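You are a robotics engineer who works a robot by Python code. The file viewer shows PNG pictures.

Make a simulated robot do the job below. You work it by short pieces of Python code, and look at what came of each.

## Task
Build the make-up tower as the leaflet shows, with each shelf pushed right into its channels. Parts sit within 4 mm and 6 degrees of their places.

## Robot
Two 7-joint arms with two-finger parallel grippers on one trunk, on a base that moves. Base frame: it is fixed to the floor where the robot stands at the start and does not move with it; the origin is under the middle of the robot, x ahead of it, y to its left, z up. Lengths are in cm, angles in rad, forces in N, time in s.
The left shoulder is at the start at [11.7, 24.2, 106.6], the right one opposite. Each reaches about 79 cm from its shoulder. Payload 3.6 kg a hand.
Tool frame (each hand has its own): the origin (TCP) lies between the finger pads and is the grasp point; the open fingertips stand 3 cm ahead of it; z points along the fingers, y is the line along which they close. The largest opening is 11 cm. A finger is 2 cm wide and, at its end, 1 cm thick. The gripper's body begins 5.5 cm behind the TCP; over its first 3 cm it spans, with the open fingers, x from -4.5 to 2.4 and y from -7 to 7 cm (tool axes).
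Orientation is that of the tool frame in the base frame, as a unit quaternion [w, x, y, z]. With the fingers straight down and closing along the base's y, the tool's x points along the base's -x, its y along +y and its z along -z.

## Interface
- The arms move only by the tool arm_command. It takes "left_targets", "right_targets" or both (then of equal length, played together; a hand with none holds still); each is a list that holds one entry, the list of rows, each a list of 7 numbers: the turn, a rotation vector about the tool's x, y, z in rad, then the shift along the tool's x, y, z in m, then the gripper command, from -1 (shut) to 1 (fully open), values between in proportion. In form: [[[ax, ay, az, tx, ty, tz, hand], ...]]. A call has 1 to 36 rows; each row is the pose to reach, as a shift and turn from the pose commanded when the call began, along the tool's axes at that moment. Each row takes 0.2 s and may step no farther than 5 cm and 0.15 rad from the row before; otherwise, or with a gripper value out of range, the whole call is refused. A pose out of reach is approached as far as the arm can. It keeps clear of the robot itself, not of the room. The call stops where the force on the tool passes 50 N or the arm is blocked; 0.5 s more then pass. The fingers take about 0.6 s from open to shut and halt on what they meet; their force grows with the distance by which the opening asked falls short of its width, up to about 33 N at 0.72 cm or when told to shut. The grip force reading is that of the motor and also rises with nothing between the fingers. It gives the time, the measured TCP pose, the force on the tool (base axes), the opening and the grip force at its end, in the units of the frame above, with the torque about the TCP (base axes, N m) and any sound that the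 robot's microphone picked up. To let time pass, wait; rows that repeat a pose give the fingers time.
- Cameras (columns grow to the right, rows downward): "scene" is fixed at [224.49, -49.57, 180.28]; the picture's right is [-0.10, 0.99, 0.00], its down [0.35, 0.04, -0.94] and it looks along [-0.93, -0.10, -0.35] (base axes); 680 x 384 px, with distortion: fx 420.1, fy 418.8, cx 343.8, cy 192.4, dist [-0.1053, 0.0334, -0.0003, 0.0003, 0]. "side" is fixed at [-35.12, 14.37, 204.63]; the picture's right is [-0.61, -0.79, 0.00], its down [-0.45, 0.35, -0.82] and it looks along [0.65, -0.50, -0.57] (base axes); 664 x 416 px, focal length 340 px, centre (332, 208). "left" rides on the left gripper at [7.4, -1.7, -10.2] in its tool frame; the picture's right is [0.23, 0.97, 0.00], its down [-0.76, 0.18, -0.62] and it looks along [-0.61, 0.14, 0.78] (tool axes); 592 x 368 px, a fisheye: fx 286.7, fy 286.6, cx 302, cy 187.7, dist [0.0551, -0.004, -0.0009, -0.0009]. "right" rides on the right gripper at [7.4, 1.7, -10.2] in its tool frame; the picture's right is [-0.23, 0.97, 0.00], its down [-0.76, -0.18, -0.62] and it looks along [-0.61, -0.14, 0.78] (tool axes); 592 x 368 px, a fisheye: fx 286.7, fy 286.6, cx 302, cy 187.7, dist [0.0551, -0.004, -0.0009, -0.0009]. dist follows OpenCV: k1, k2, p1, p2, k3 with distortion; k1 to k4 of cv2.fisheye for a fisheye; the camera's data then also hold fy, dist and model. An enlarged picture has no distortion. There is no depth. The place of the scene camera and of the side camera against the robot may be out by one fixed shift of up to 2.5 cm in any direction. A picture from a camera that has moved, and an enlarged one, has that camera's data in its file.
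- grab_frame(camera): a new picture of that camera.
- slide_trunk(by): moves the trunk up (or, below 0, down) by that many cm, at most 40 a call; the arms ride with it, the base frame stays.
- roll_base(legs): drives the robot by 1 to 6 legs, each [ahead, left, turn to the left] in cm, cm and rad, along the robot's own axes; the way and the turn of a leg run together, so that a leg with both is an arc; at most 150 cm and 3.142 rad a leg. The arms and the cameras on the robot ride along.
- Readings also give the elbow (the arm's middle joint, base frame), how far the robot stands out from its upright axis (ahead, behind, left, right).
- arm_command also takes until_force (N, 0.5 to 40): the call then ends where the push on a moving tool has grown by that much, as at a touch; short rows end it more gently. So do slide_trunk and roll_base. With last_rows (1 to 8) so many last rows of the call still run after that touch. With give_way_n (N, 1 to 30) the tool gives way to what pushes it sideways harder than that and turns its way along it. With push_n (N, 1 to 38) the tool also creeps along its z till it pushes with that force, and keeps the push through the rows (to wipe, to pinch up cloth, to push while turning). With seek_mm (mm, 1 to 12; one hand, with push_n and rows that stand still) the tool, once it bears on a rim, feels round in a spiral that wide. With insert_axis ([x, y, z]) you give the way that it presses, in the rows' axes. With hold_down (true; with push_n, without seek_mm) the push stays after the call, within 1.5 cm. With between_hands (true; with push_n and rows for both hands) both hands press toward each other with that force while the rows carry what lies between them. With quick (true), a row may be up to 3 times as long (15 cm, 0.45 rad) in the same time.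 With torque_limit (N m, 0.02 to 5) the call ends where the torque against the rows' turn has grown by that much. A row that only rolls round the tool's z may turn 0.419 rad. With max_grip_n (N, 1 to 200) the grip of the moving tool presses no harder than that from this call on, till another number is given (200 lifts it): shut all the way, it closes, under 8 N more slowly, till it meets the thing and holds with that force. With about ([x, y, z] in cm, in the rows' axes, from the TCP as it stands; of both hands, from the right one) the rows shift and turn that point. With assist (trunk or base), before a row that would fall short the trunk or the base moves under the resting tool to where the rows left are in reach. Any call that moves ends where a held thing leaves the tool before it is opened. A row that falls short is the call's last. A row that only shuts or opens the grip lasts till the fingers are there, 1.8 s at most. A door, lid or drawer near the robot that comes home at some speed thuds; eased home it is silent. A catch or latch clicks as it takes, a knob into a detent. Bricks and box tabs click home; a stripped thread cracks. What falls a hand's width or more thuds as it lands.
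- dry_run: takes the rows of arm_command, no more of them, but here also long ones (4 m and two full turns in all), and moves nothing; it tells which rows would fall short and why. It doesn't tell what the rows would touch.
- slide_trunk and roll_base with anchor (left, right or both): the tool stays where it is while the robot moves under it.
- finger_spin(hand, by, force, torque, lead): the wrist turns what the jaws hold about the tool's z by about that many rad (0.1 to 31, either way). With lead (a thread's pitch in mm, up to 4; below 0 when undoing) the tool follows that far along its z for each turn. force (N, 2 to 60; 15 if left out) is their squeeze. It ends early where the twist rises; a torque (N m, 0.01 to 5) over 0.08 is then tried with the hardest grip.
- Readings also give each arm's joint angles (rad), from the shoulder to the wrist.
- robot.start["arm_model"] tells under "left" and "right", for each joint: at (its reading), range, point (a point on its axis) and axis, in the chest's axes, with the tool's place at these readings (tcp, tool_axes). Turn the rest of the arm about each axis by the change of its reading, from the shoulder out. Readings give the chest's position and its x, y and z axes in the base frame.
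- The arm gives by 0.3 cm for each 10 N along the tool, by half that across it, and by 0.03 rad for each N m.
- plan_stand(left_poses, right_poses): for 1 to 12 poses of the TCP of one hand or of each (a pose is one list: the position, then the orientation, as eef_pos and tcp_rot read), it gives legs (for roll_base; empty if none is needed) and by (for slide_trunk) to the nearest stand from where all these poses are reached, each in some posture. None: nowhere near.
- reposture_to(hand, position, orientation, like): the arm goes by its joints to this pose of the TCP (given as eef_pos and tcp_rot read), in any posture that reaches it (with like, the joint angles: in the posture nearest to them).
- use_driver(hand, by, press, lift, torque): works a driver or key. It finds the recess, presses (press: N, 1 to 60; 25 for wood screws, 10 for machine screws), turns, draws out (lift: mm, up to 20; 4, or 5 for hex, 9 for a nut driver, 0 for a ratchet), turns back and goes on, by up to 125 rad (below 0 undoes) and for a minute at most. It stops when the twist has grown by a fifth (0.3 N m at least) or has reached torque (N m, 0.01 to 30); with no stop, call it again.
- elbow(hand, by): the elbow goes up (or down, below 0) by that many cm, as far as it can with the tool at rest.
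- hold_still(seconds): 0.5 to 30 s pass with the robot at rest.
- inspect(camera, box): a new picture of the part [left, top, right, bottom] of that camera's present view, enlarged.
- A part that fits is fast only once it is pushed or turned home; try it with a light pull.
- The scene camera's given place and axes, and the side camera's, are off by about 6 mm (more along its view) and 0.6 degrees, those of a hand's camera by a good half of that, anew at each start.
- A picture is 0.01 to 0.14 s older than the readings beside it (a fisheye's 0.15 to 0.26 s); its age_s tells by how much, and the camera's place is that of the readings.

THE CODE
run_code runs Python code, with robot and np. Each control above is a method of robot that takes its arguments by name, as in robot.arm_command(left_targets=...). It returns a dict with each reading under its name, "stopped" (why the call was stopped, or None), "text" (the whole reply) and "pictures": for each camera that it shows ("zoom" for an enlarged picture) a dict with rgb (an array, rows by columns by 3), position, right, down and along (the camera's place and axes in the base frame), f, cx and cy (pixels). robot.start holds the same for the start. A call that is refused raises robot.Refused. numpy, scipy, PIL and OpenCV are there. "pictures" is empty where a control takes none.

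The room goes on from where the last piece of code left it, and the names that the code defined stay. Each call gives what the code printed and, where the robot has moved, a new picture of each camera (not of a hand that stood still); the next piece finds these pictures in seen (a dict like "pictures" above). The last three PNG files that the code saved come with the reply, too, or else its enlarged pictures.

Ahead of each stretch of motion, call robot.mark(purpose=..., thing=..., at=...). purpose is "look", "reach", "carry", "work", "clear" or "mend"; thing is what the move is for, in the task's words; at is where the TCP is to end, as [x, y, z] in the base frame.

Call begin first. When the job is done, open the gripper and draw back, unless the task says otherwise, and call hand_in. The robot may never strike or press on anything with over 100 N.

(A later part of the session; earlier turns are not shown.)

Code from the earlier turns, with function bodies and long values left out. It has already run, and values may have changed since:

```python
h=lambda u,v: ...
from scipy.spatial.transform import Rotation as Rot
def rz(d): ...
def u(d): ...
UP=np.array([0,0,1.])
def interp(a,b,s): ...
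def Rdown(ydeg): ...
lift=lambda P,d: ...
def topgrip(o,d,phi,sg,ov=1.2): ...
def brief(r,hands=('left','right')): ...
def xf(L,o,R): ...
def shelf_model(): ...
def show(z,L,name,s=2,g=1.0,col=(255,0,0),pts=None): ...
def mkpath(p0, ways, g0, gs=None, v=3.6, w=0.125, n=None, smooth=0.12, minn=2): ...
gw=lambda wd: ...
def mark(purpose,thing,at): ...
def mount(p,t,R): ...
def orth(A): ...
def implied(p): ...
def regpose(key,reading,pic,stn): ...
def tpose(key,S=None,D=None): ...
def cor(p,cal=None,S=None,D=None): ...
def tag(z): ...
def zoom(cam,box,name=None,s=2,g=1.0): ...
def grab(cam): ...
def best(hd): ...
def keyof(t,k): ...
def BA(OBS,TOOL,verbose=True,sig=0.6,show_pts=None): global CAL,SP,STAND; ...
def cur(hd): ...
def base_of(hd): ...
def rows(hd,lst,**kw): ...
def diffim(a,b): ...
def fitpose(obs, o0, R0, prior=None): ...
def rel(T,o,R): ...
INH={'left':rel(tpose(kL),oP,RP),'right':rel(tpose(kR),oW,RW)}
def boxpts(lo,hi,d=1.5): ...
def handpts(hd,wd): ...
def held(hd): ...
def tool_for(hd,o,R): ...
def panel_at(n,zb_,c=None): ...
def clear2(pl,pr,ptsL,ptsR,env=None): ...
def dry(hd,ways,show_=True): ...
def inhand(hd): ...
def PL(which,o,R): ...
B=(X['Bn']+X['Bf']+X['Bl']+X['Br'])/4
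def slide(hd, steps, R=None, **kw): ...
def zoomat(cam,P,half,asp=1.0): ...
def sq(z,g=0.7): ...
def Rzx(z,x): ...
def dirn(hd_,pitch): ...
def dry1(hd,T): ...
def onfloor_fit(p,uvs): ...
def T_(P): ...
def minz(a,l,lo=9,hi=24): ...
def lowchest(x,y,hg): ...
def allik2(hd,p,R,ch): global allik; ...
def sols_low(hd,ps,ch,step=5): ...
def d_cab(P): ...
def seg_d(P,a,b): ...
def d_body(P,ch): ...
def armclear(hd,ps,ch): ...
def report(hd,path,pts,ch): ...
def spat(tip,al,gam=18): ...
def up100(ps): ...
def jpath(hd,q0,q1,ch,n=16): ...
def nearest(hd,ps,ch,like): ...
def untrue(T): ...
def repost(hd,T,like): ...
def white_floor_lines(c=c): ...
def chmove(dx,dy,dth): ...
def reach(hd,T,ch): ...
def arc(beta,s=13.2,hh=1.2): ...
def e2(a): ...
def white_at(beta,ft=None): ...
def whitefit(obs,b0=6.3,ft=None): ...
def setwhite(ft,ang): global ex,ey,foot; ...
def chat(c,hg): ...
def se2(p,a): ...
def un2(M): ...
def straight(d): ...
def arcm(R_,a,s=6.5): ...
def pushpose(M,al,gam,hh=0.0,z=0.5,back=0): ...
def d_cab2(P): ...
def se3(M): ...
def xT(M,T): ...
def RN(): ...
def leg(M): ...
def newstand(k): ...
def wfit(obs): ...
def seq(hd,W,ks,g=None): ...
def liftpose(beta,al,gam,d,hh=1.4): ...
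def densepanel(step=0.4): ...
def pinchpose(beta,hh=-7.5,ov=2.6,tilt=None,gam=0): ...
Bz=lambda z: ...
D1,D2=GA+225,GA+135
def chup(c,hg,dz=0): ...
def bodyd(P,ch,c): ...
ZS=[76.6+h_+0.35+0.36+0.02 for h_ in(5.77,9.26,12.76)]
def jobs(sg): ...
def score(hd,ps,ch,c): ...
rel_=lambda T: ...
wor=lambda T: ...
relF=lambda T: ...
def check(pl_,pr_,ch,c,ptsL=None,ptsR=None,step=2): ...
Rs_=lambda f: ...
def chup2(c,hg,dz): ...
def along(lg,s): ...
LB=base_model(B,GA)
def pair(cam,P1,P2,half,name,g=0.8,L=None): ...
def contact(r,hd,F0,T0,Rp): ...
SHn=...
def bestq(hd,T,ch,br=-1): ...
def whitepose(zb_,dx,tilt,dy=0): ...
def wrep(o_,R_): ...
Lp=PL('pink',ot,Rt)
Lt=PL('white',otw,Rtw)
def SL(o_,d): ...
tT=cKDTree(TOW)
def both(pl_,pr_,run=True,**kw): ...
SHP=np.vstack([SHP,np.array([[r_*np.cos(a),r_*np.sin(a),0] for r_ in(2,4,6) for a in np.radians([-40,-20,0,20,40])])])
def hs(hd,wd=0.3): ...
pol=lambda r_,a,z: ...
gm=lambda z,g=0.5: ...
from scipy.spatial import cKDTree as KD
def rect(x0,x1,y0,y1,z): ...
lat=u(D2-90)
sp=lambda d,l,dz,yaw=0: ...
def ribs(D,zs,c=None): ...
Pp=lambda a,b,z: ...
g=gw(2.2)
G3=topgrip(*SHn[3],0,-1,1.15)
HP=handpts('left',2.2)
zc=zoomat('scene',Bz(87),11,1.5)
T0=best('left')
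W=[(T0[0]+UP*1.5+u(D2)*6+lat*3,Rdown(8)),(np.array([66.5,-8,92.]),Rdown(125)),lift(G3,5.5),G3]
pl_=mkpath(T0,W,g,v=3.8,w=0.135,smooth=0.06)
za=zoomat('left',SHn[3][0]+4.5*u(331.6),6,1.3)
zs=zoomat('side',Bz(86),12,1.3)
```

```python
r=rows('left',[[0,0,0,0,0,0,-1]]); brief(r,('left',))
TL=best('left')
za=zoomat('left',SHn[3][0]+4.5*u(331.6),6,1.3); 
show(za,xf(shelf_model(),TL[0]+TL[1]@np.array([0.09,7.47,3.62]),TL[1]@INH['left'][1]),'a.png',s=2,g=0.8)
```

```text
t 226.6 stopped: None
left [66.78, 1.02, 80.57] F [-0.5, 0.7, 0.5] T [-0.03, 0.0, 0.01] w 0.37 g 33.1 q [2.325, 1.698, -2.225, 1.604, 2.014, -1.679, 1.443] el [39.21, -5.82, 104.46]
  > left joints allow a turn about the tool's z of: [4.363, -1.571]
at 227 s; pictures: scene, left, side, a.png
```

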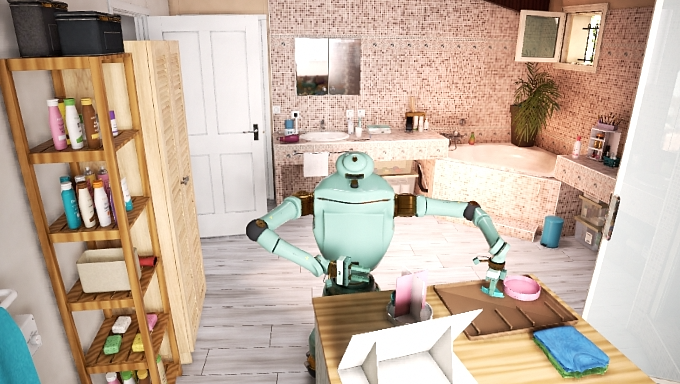

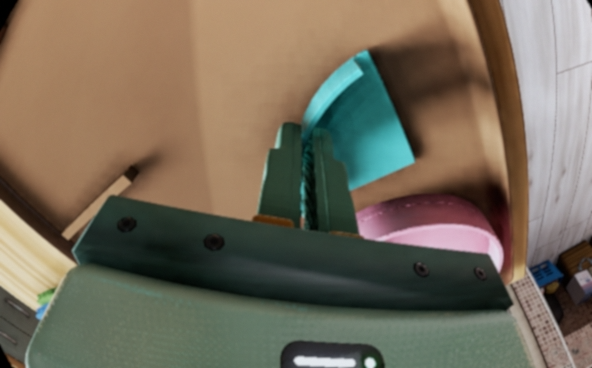

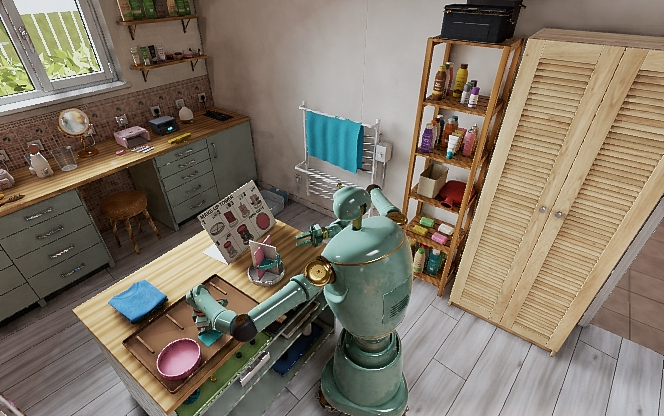

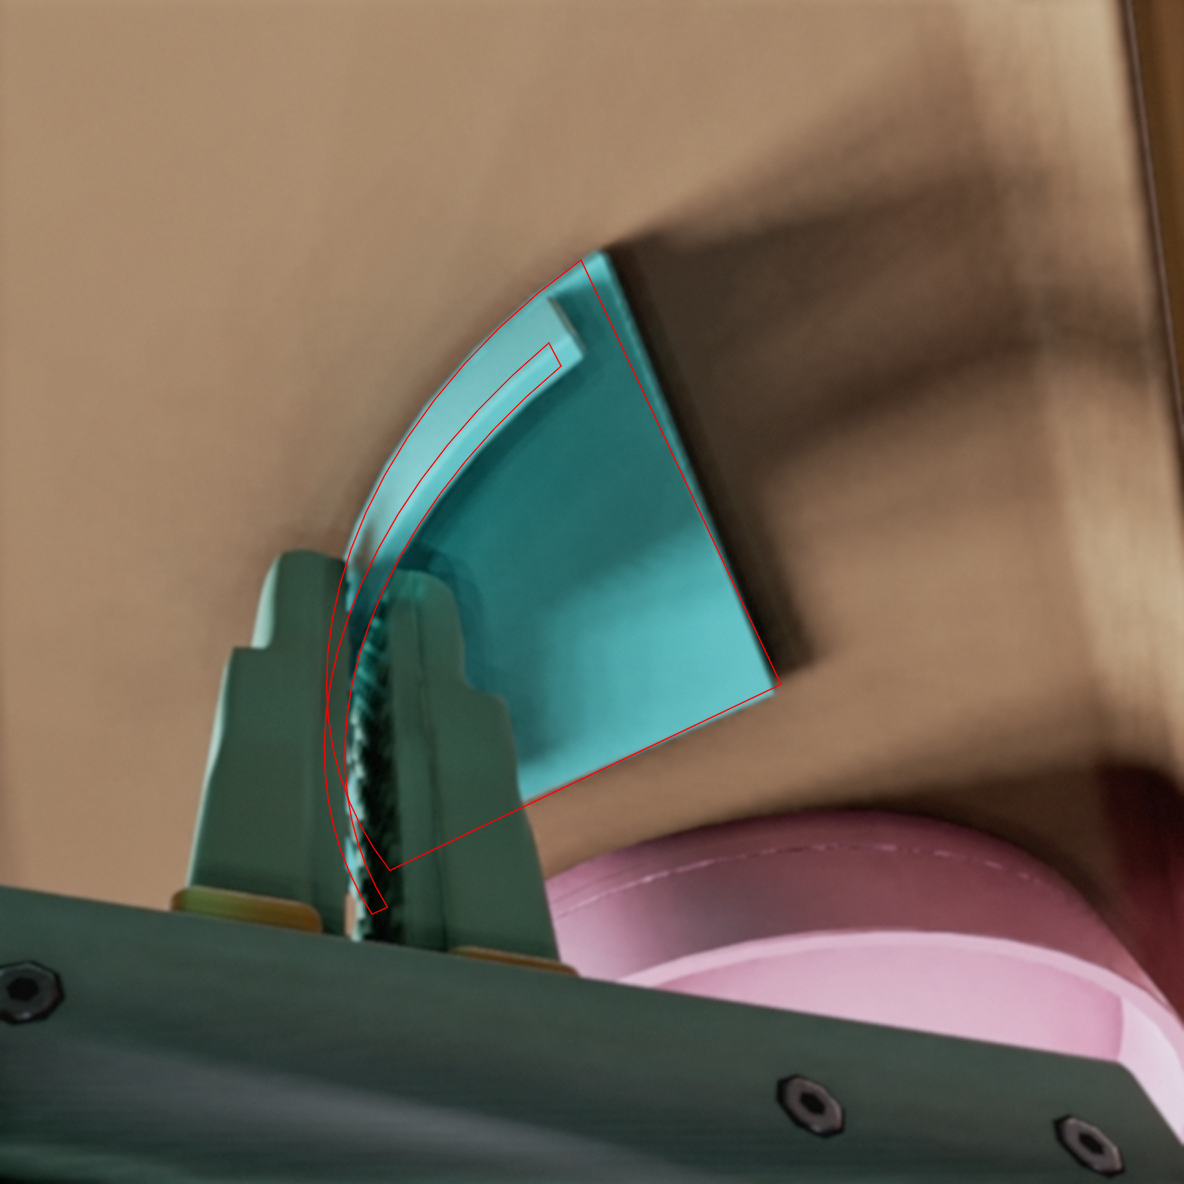

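```python
obs=[(za,h(775,692),(0.42,0,0)),(za,h(602,250),pol(7.7,-42.8,0)),(za,h(571,333),pol(7.7,-37,1.8)),(za,h(584,355),pol(7.4,-36.7,1.8))]
o_,R_=fitpose(obs,SHn[3][0],rz(331.6),prior=[1,1,.05,.003,.003,.1])
print(o_-SHn[3][0],np.degrees(Rot.from_matrix(R_@rz(331.6).T).as_rotvec())); INH['left']=rel(TL,o_,R_); print(INH['left'])
Bn=B+np.array([0.08,0.05,0])
Bq=lambda z:np.r_[Bn[:2],z]
lat=u(D1-90)
sp=lambda d,l,dz,yaw=0:tool_for('left',Bq(ZS[2]+dz)+u(D1)*d+lat*l,rz(D1+yaw))
W=[lift(TL,4.5),sp(-2,10,8.2,14),sp(3.6,3.2,7.5,4),sp(3.2,0.1,3.0),sp(2.2,0,0.45)]
pl_=mkpath(TL,W,-1,v=3.3,w=0.11,smooth=0.08)
tS=KD(np.vstack([tT.data,Bz(ZS[0])+SHP@rz(D1).T,Bz(ZS[1])+SHP@rz(D2).T]))
TR=best('right'); kR=KD(TR[0]+handpts('right',3.3)@TR[1].T)
HS=hs('left'); print(len(pl_),[round(float(tS.query(p[0]+HS@p[1].T)[0].min()),1) for p in pl_]); print([round(float(kR.query(p[0]+HS@p[1].T)[0].min()),1) for p in pl_])
print([(p[0]).round(1) for p in pl_])
r=both(pl_,None,run=False)
```

```text
res [-0.   -0.02  0.02  0.03  0.01 -0.02 -0.02  0.01]
[-0.05  0.11  0.02] [-0.01 -0.01 -1.7 ]
(array([-0.07,  7.43,  3.61]), array([[ 0.03, -1.  ,  0.  ],
       [-1.  , -0.03,  0.  ],
       [-0.  , -0.  , -1.  ]]))
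23 [24.0, 24.2, 23.8, 22.0, 20.2, 17.4, 14.8, 12.4, 10.1, 7.9, 6.6, 6.7, 4.7, 2.2, 2.1, 2.9, 2.2, 2.0, 1.5, 1.2, 1.9, 1.6, 1.4]
[43.9, 43.9, 43.0, 40.7, 38.5, 36.3, 34.3, 32.4, 29.6, 27.0, 24.5, 22.3, 20.2, 18.3, 16.6, 14.2, 11.6, 8.8, 6.3, 4.8, 4.9, 5.4, 5.5]
[array([66.5,  1.1, 81.2]), array([66.6,  1.1, 83. ]), array([66.8,  0.1, 85.3]), array([67.3, -2.6, 86.6]), array([67.9, -5.5, 87.8]), array([68.5, -8.3, 89. ]), array([ 69. , -11.1,  90.2]), array([ 69.6, -14. ,  91.5]), array([ 70.2, -16.8,  92.7]), array([ 70.8, -19.6,  93.9]), array([ 71.3, -22.4,  95.1]), array([ 71.9, -25.3,  96.3]), array([ 72.5, -28.1,  97.5]), array([ 73.1, -30.9,  98.7]), array([ 73.6, -33.8,  99.9]), array([ 74.2, -36.6, 101.1]), array([ 75.2, -39.4, 101.7]), array([ 76.8, -42.1, 101.5]), array([ 78.3, -44.6, 101.1]), array([ 79.9, -45.4,  99. ]), array([ 81.1, -45.3,  96.4]), array([ 81.5, -44.8,  94.7]), array([ 81.6, -44.6,  94.1])]
every row is in reach
at 227 s; pictures: scene, side
```

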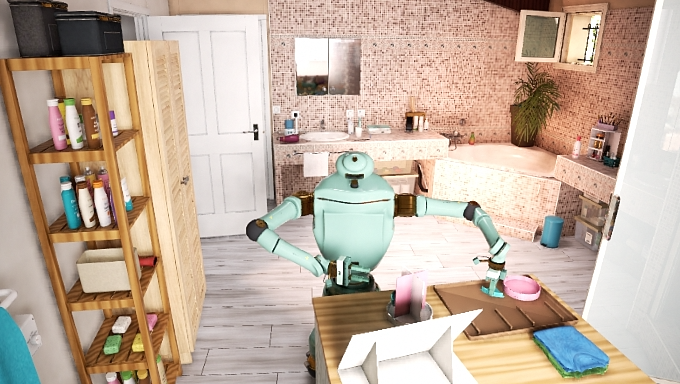

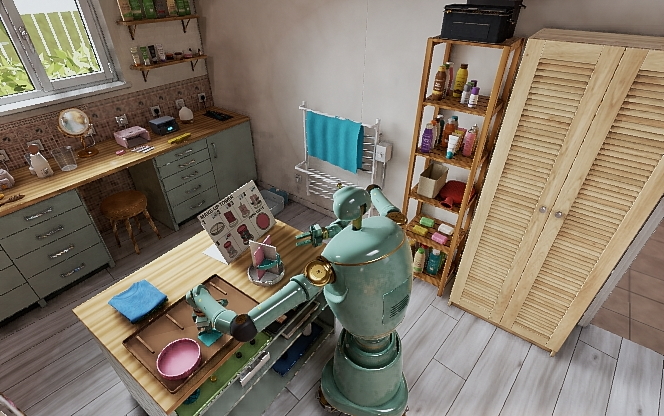

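```python
a_=sp(-1,11,9,14)
W=[lift(TL,4.5),(np.array([69.5,-22,100.]),interp(TL,a_,0.62)[1]),a_,sp(4.8,2.2,8.5,3),sp(4.3,0,3.0),sp(2.2,0,0.45)]
pl_=mkpath(TL,W,-1,v=3.3,w=0.11,smooth=0.08)
cl=[round(float(tS.query(p[0]+HS@p[1].T)[0].min()),1) for p in pl_]; cr=[round(float(kR.query(p[0]+HS@p[1].T)[0].min()),1) for p in pl_]
print(len(pl_),cl,min(cr))
if min(cl[:-3])>2.2 and min(cr)>3:
    mark('carry','high shelf',W[-1][0])
    r=both(pl_,None)
    oS,RS=inhand('left'); print(oS-Bq(ZS[2])); Ls=xf(shelf_model(),oS,RS)
    za=zoomat('left',oS+2.3*u(D1),4.4,1.3); show(za,ribs(D1,ZS[2],Bn)+Ls,'a.png',s=2,g=0.6)
    zr=zoomat('right',Bz(90.3)+4.5*u(D1),6,1.0); show(zr,ribs(D1,ZS[2],Bn)+Ls,'b.png',s=2,g=0.6)
    zc=zoomat('scene',Bz(90.5)+7*u(290),5,1.5); show(zc,ribs(D1,ZS[2],Bn)+Ls,'c.png',s=2,g=0.9)
```

```text
24 [24.0, 24.2, 23.8, 22.4, 20.7, 18.2, 16.1, 14.4, 12.8, 11.7, 11.1, 9.1, 6.9, 4.4, 3.8, 4.4, 3.0, 3.0, 2.8, 2.5, 2.6, 2.5, 1.7, 1.4] 3.7
every row is in reach
left err [-0.01 -0.07  0.12] [-0.12 -0.14 -0.13]
t 231.9 stopped: None
left [81.74, -44.72, 94.28] F [0.1, -0.2, -0.1] T [0.01, 0.0, 0.01] w 0.37 g 32.8 q [2.025, 0.618, -1.583, 1.847, 2.386, -1.977, 1.614] el [67.77, -19.63, 111.59]
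  > left joints allow a turn about the tool's z of: [5.236, -2.094]
[-0.48 -2.23  0.56]
at 232 s; pictures: scene, left, side, a.png, b.png, c.png
```

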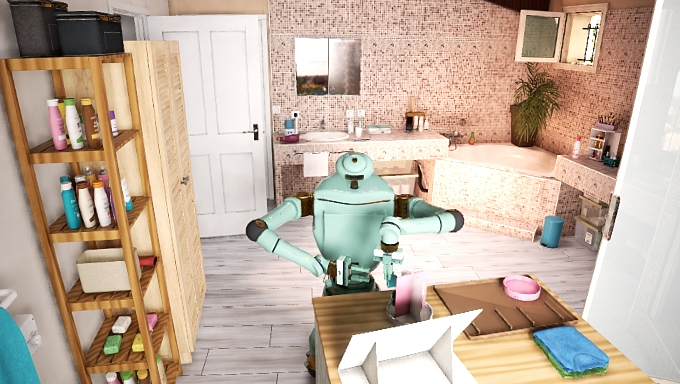

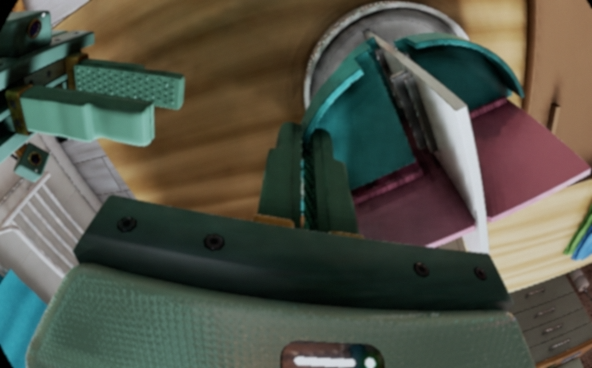

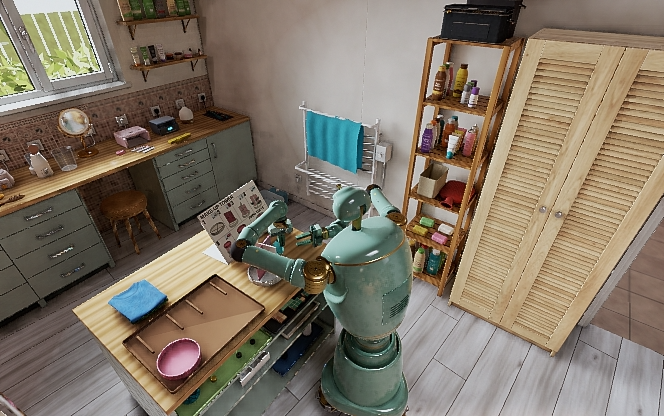

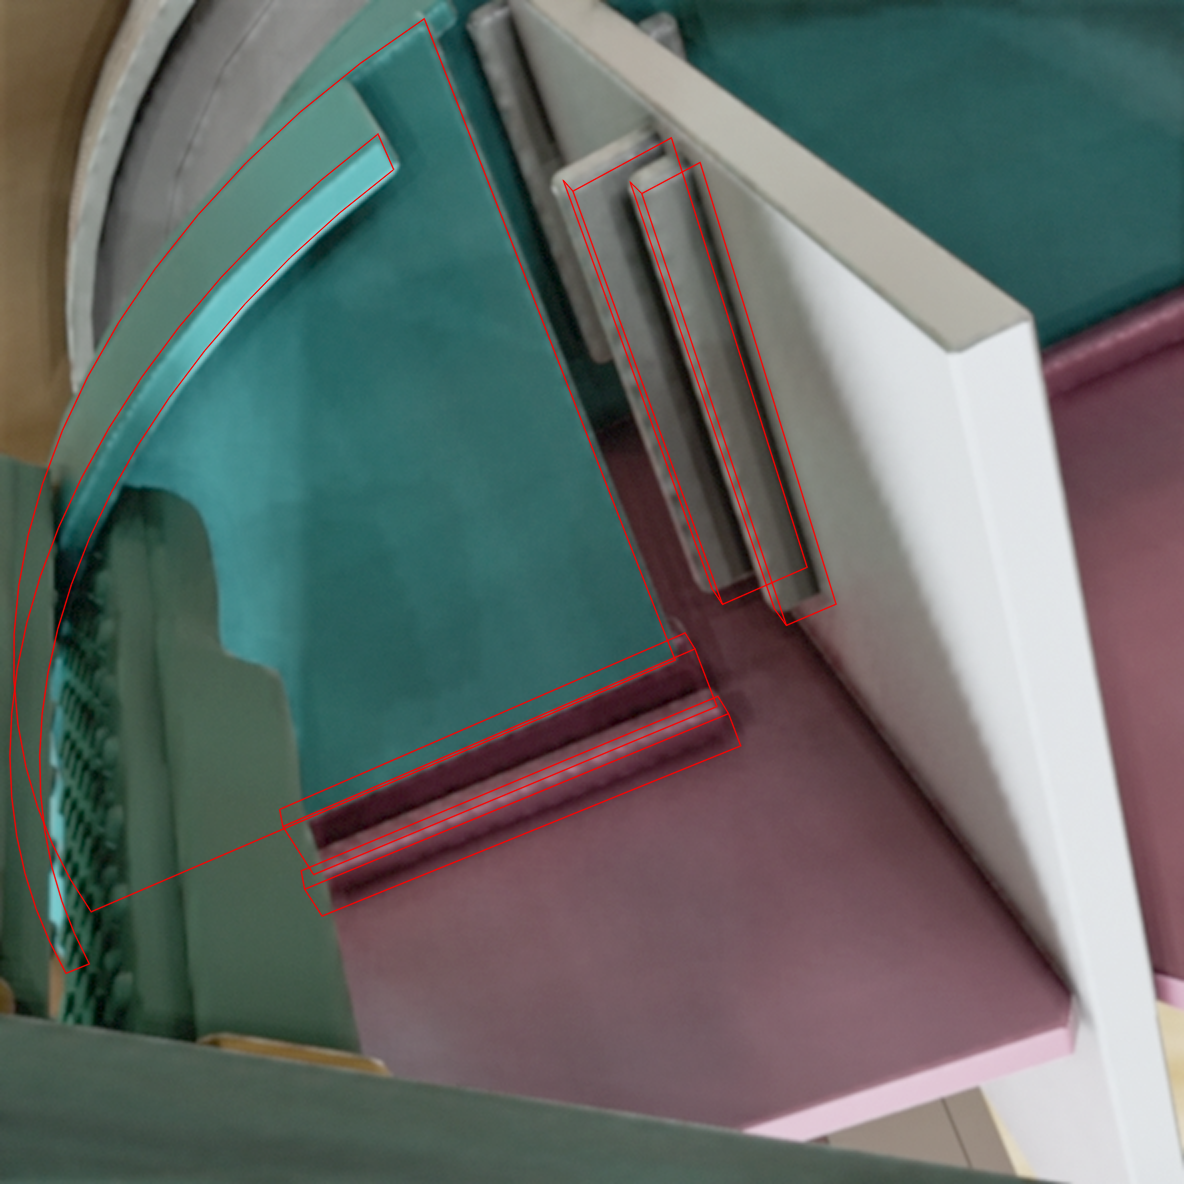

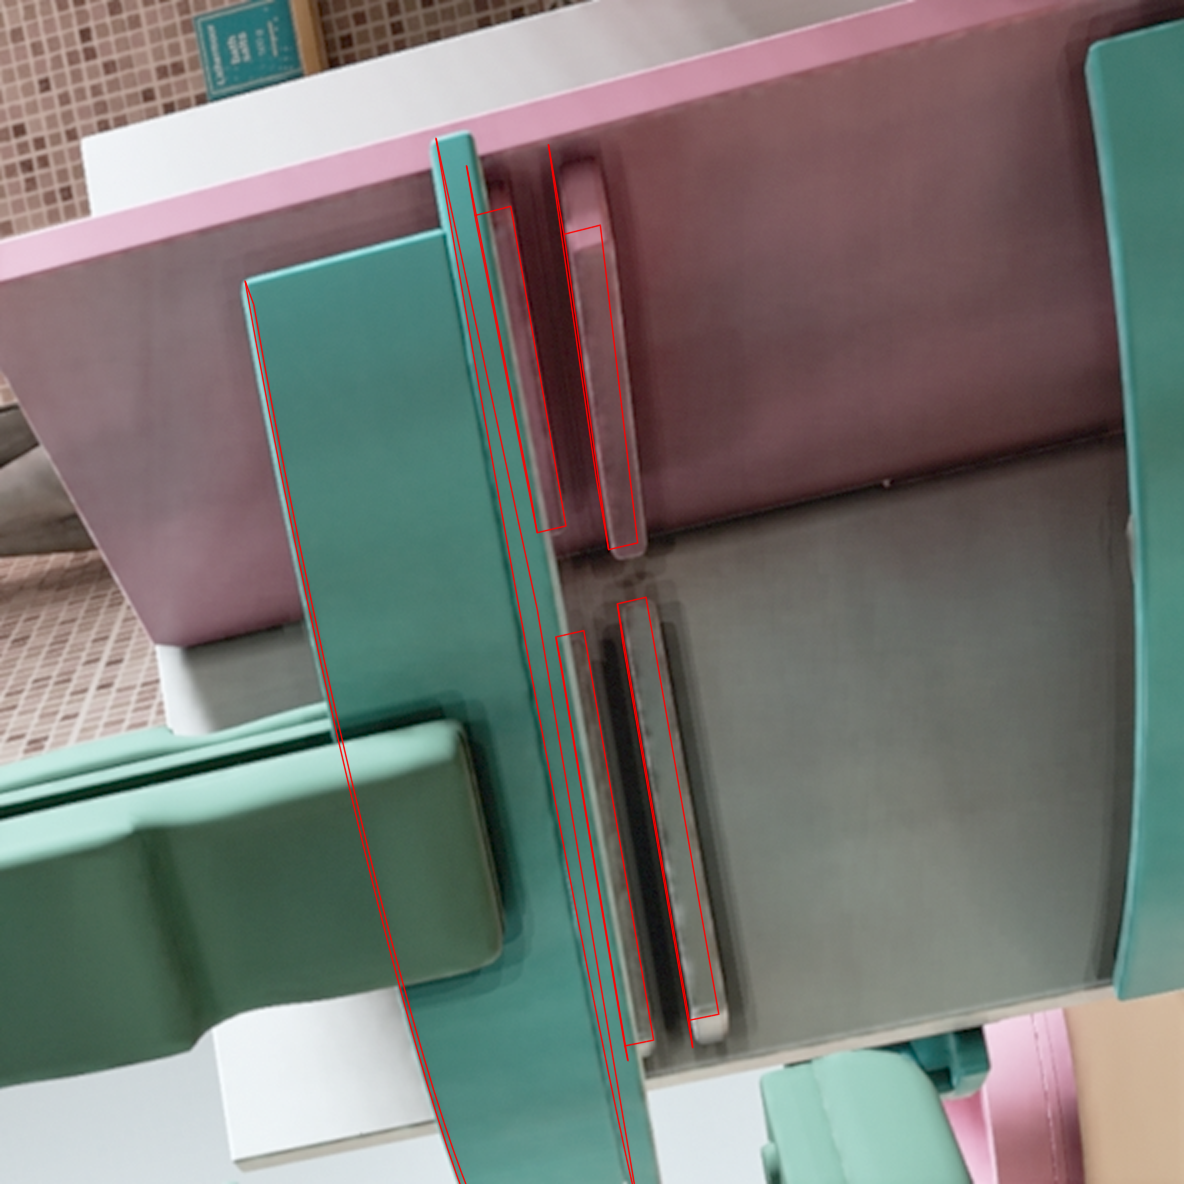

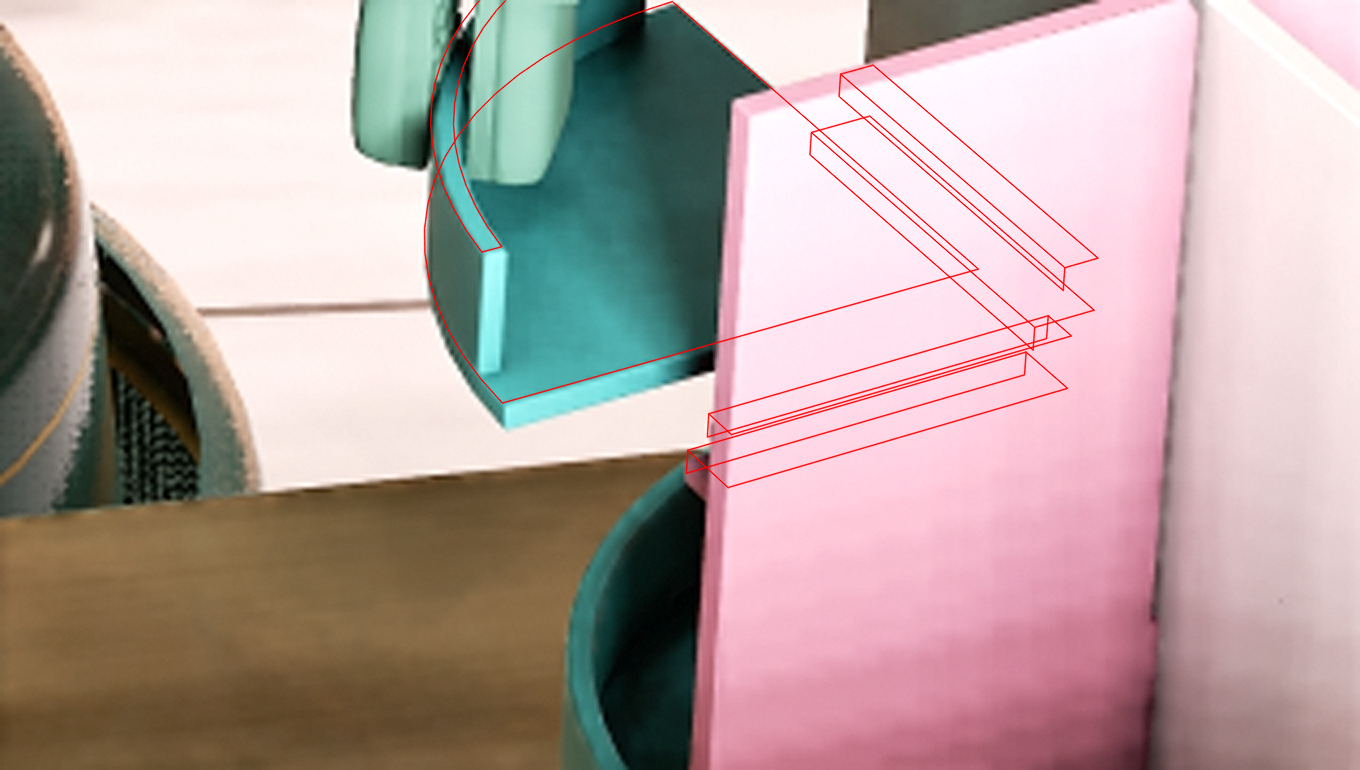

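```python
wp=u(D1-45); np_=u(D1+45); zs=ZS[2]
obs=[(za,h(778,614),Pp(1.6,.74,zs+.42)),(za,h(820,594),Pp(1.6,.21,zs+.42)),(za,h(637,183),Pp(6.9,.74,zs+.42)),(za,h(694,156),Pp(6.9,.21,zs+.42)),
(za,h(560,186),Pp(6.9,1.16,zs-.38)),(za,h(708,595),Pp(1.6,1.16,zs-.38)),(za,h(721,704),Pp(.74,1.6,zs+.42)),(za,h(735,736),Pp(.21,1.6,zs+.42)),
(za,h(953,354),Pp(7.14,.21,95.55)),(za,h(1031,317),Pp(7.14,-.21,95.55))]
obs=[(a,b,c-UP*zs) for a,b,c in obs]
oT,RT=fitpose(obs,Bq(zs),np.eye(3),prior=[1,1,.05,.004,.004,.05]); print(oT-Bq(zs),np.degrees(Rot.from_matrix(RT).as_rotvec()))
d_=oS-oT; print('out',d_@u(D1),'lat',d_@lat,'z',d_[2],'yaw',np.degrees(Rot.from_matrix(RS@rz(D1).T@RT.T).as_rotvec()))
```

```text
res [ 0.    0.03  0.09  0.01 -0.03  0.01 -0.02 -0.03  0.05 -0.05  0.08  0.01 -0.01  0.01 -0.03  0.01  0.01 -0.02 -0.04  0.  ]
[-0.07 -0.09 -0.08] [-0.42  0.27 -0.04]
out 2.168705887207944 lat -0.08384596598326763 z 0.6431282889038954 yaw [ 0.29 -0.41 -0.09]
at 232 s; pictures: none, as the robot has not moved
```

```python
f=-u(D1); e=f*1.2+lat*0.07
st=[e*0.28-UP*0.06,e*0.66-UP*0.2,e*0.92-UP*0.33,e-UP*0.43]+[e-UP*(0.43+0.04*i) for i in range(1,11)]
mark('carry','high shelf',best('left')[0]+e-UP*0.63)
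r=slide('left',st,until_force=1.0)
oS,RS=inhand('left'); print(oS-oT)
Ls=xf(shelf_model(),oS,RS)
za=zoomat('left',oS+2.6*u(D1),4.2,1.3); show(za,ribs(D1,ZS[2],oT)+Ls,'a.png',s=2,g=0.6)
zr=zoomat('right',Bz(90.3)+4.5*u(D1),6,1.0); show(zr,[],'b.png',s=2,g=0.6)
```

```text
t 234.5 stopped: stopped in row 11 (left hand): the force on the tool changed by as much as was asked; the commanded pose now lies on the row's line, as far along as the tool got
left [82.12, -43.47, 93.59] F [0.5, 0.3, 0.6] T [0.03, 0.01, 0.02] w 0.37 g 32.5 q [2.007, 0.648, -1.585, 1.85, 2.367, -1.976, 1.585] el [67.34, -18.4, 110.84]
  > left joints allow a turn about the tool's z of: [5.236, -2.094]
  > stopped in row 11 (left hand): the force on the tool changed by as much as was asked; the commanded pose now lies on the row's line, as far along as the tool got
moved [ 0.28  1.24 -0.71]
[-0.13 -0.89 -0.06]
at 235 s; pictures: scene, left, side, a.png, b.png
```

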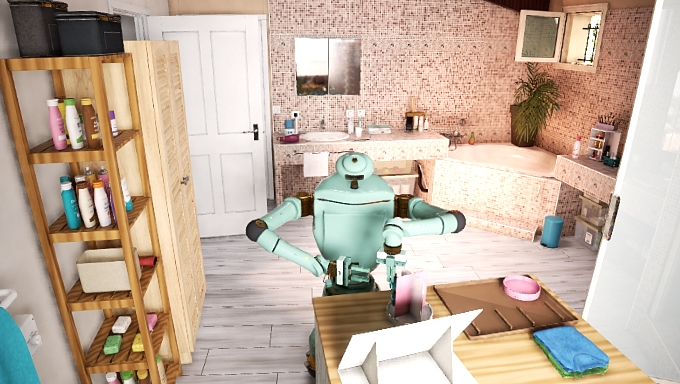

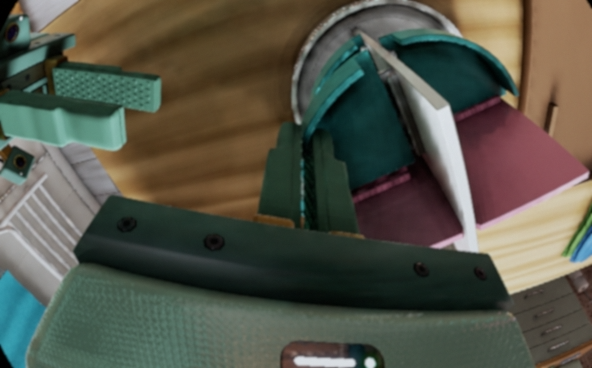

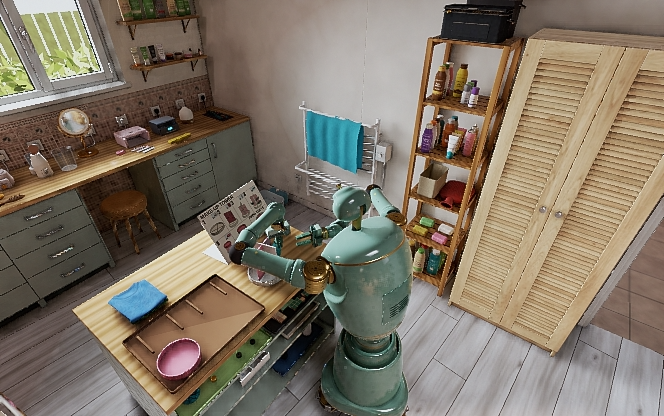

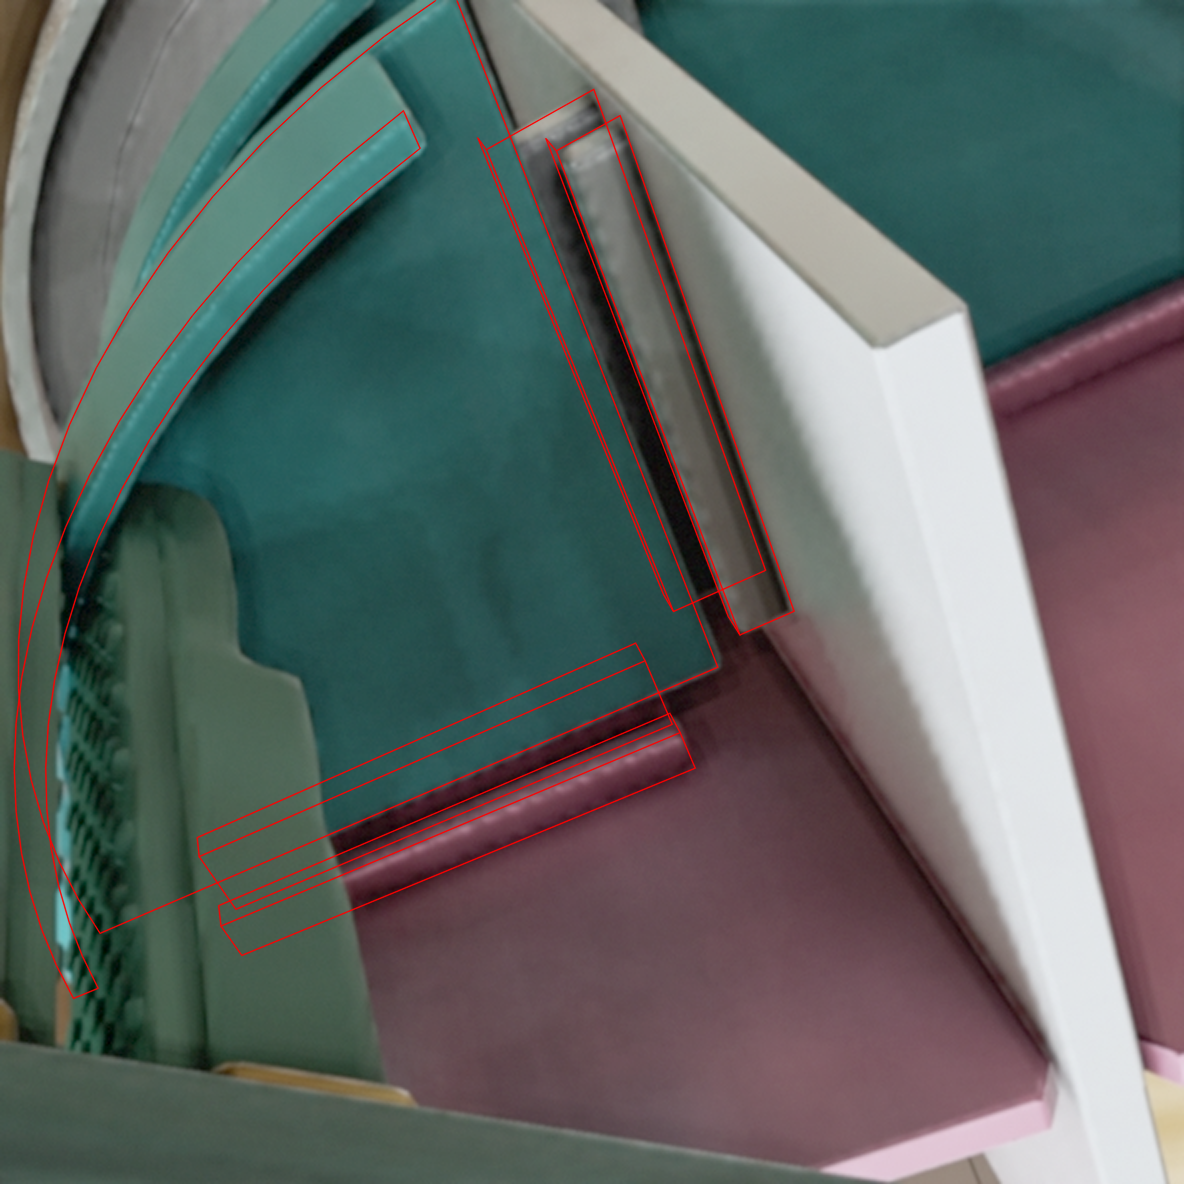

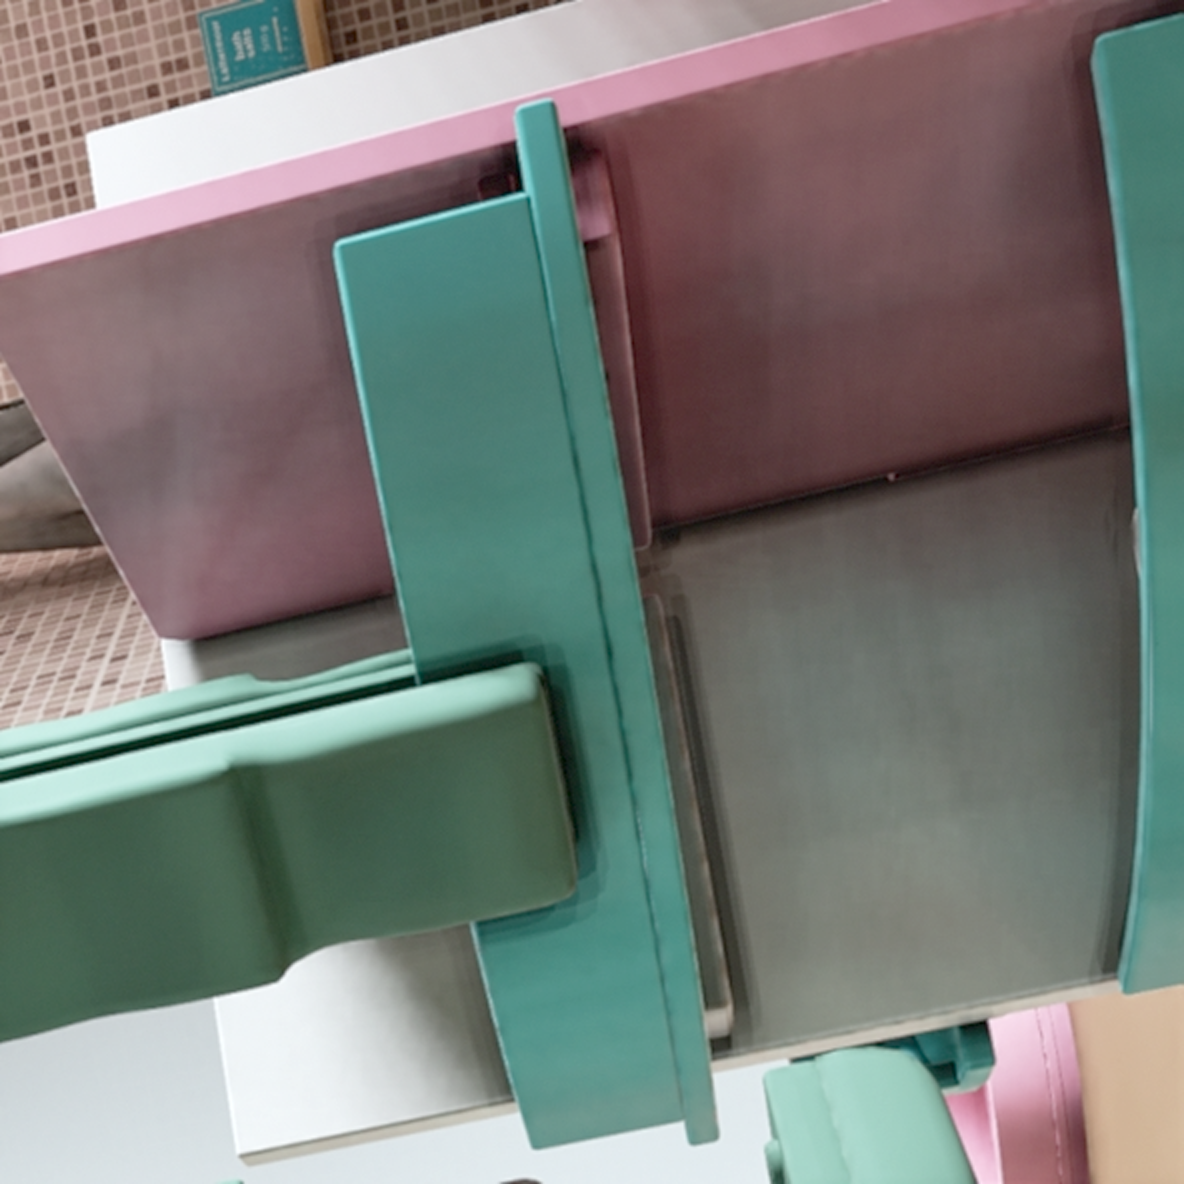

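```python
st=[f*0.085*i+lat*0.06*min(1,i/6) for i in range(1,15)]
mark('work','high shelf',best('left')[0]+f*1.05)
r=slide('left',st,until_force=1.6)
oS,RS=inhand('left'); print(oS-oT)
za=zoomat('left',oS+3*u(D1),4.5,1.3); show(za,[],'a.png',s=2,g=0.5)
zr=zoomat('right',Bz(90.3)+4.5*u(D1),6,1.0); show(zr,[],'b.png',s=2,g=0.6)
zc=zoomat('scene',Bz(87),11,1.5); show(zc,Lt+Lp+LB+SL(Bz(ZS[0]),D1)+SL(Bz(ZS[2]),D1),'c.png',s=2,g=1.2)
```

```text
t 235.8 stopped: stopped in row 4 (left hand): the force on the tool changed by as much as was asked; the commanded pose now lies on the row's line, as far along as the tool got
left [82.03, -43.35, 93.59] F [0.0, -1.2, -0.9] T [0.0, 0.01, 0.0] w 0.37 g 32.8 q [2.009, 0.656, -1.585, 1.857, 2.367, -1.976, 1.583] el [66.92, -18.57, 110.84]
  > left joints allow a turn about the tool's z of: [5.236, -2.094]
  > stopped in row 4 (left hand): the force on the tool changed by as much as was asked; the commanded pose now lies on the row's line, as far along as the tool got
moved [-0.02  0.12  0.04]
[-0.15 -0.77 -0.02]
at 236 s; pictures: scene, side, a.png, b.png, c.png
```

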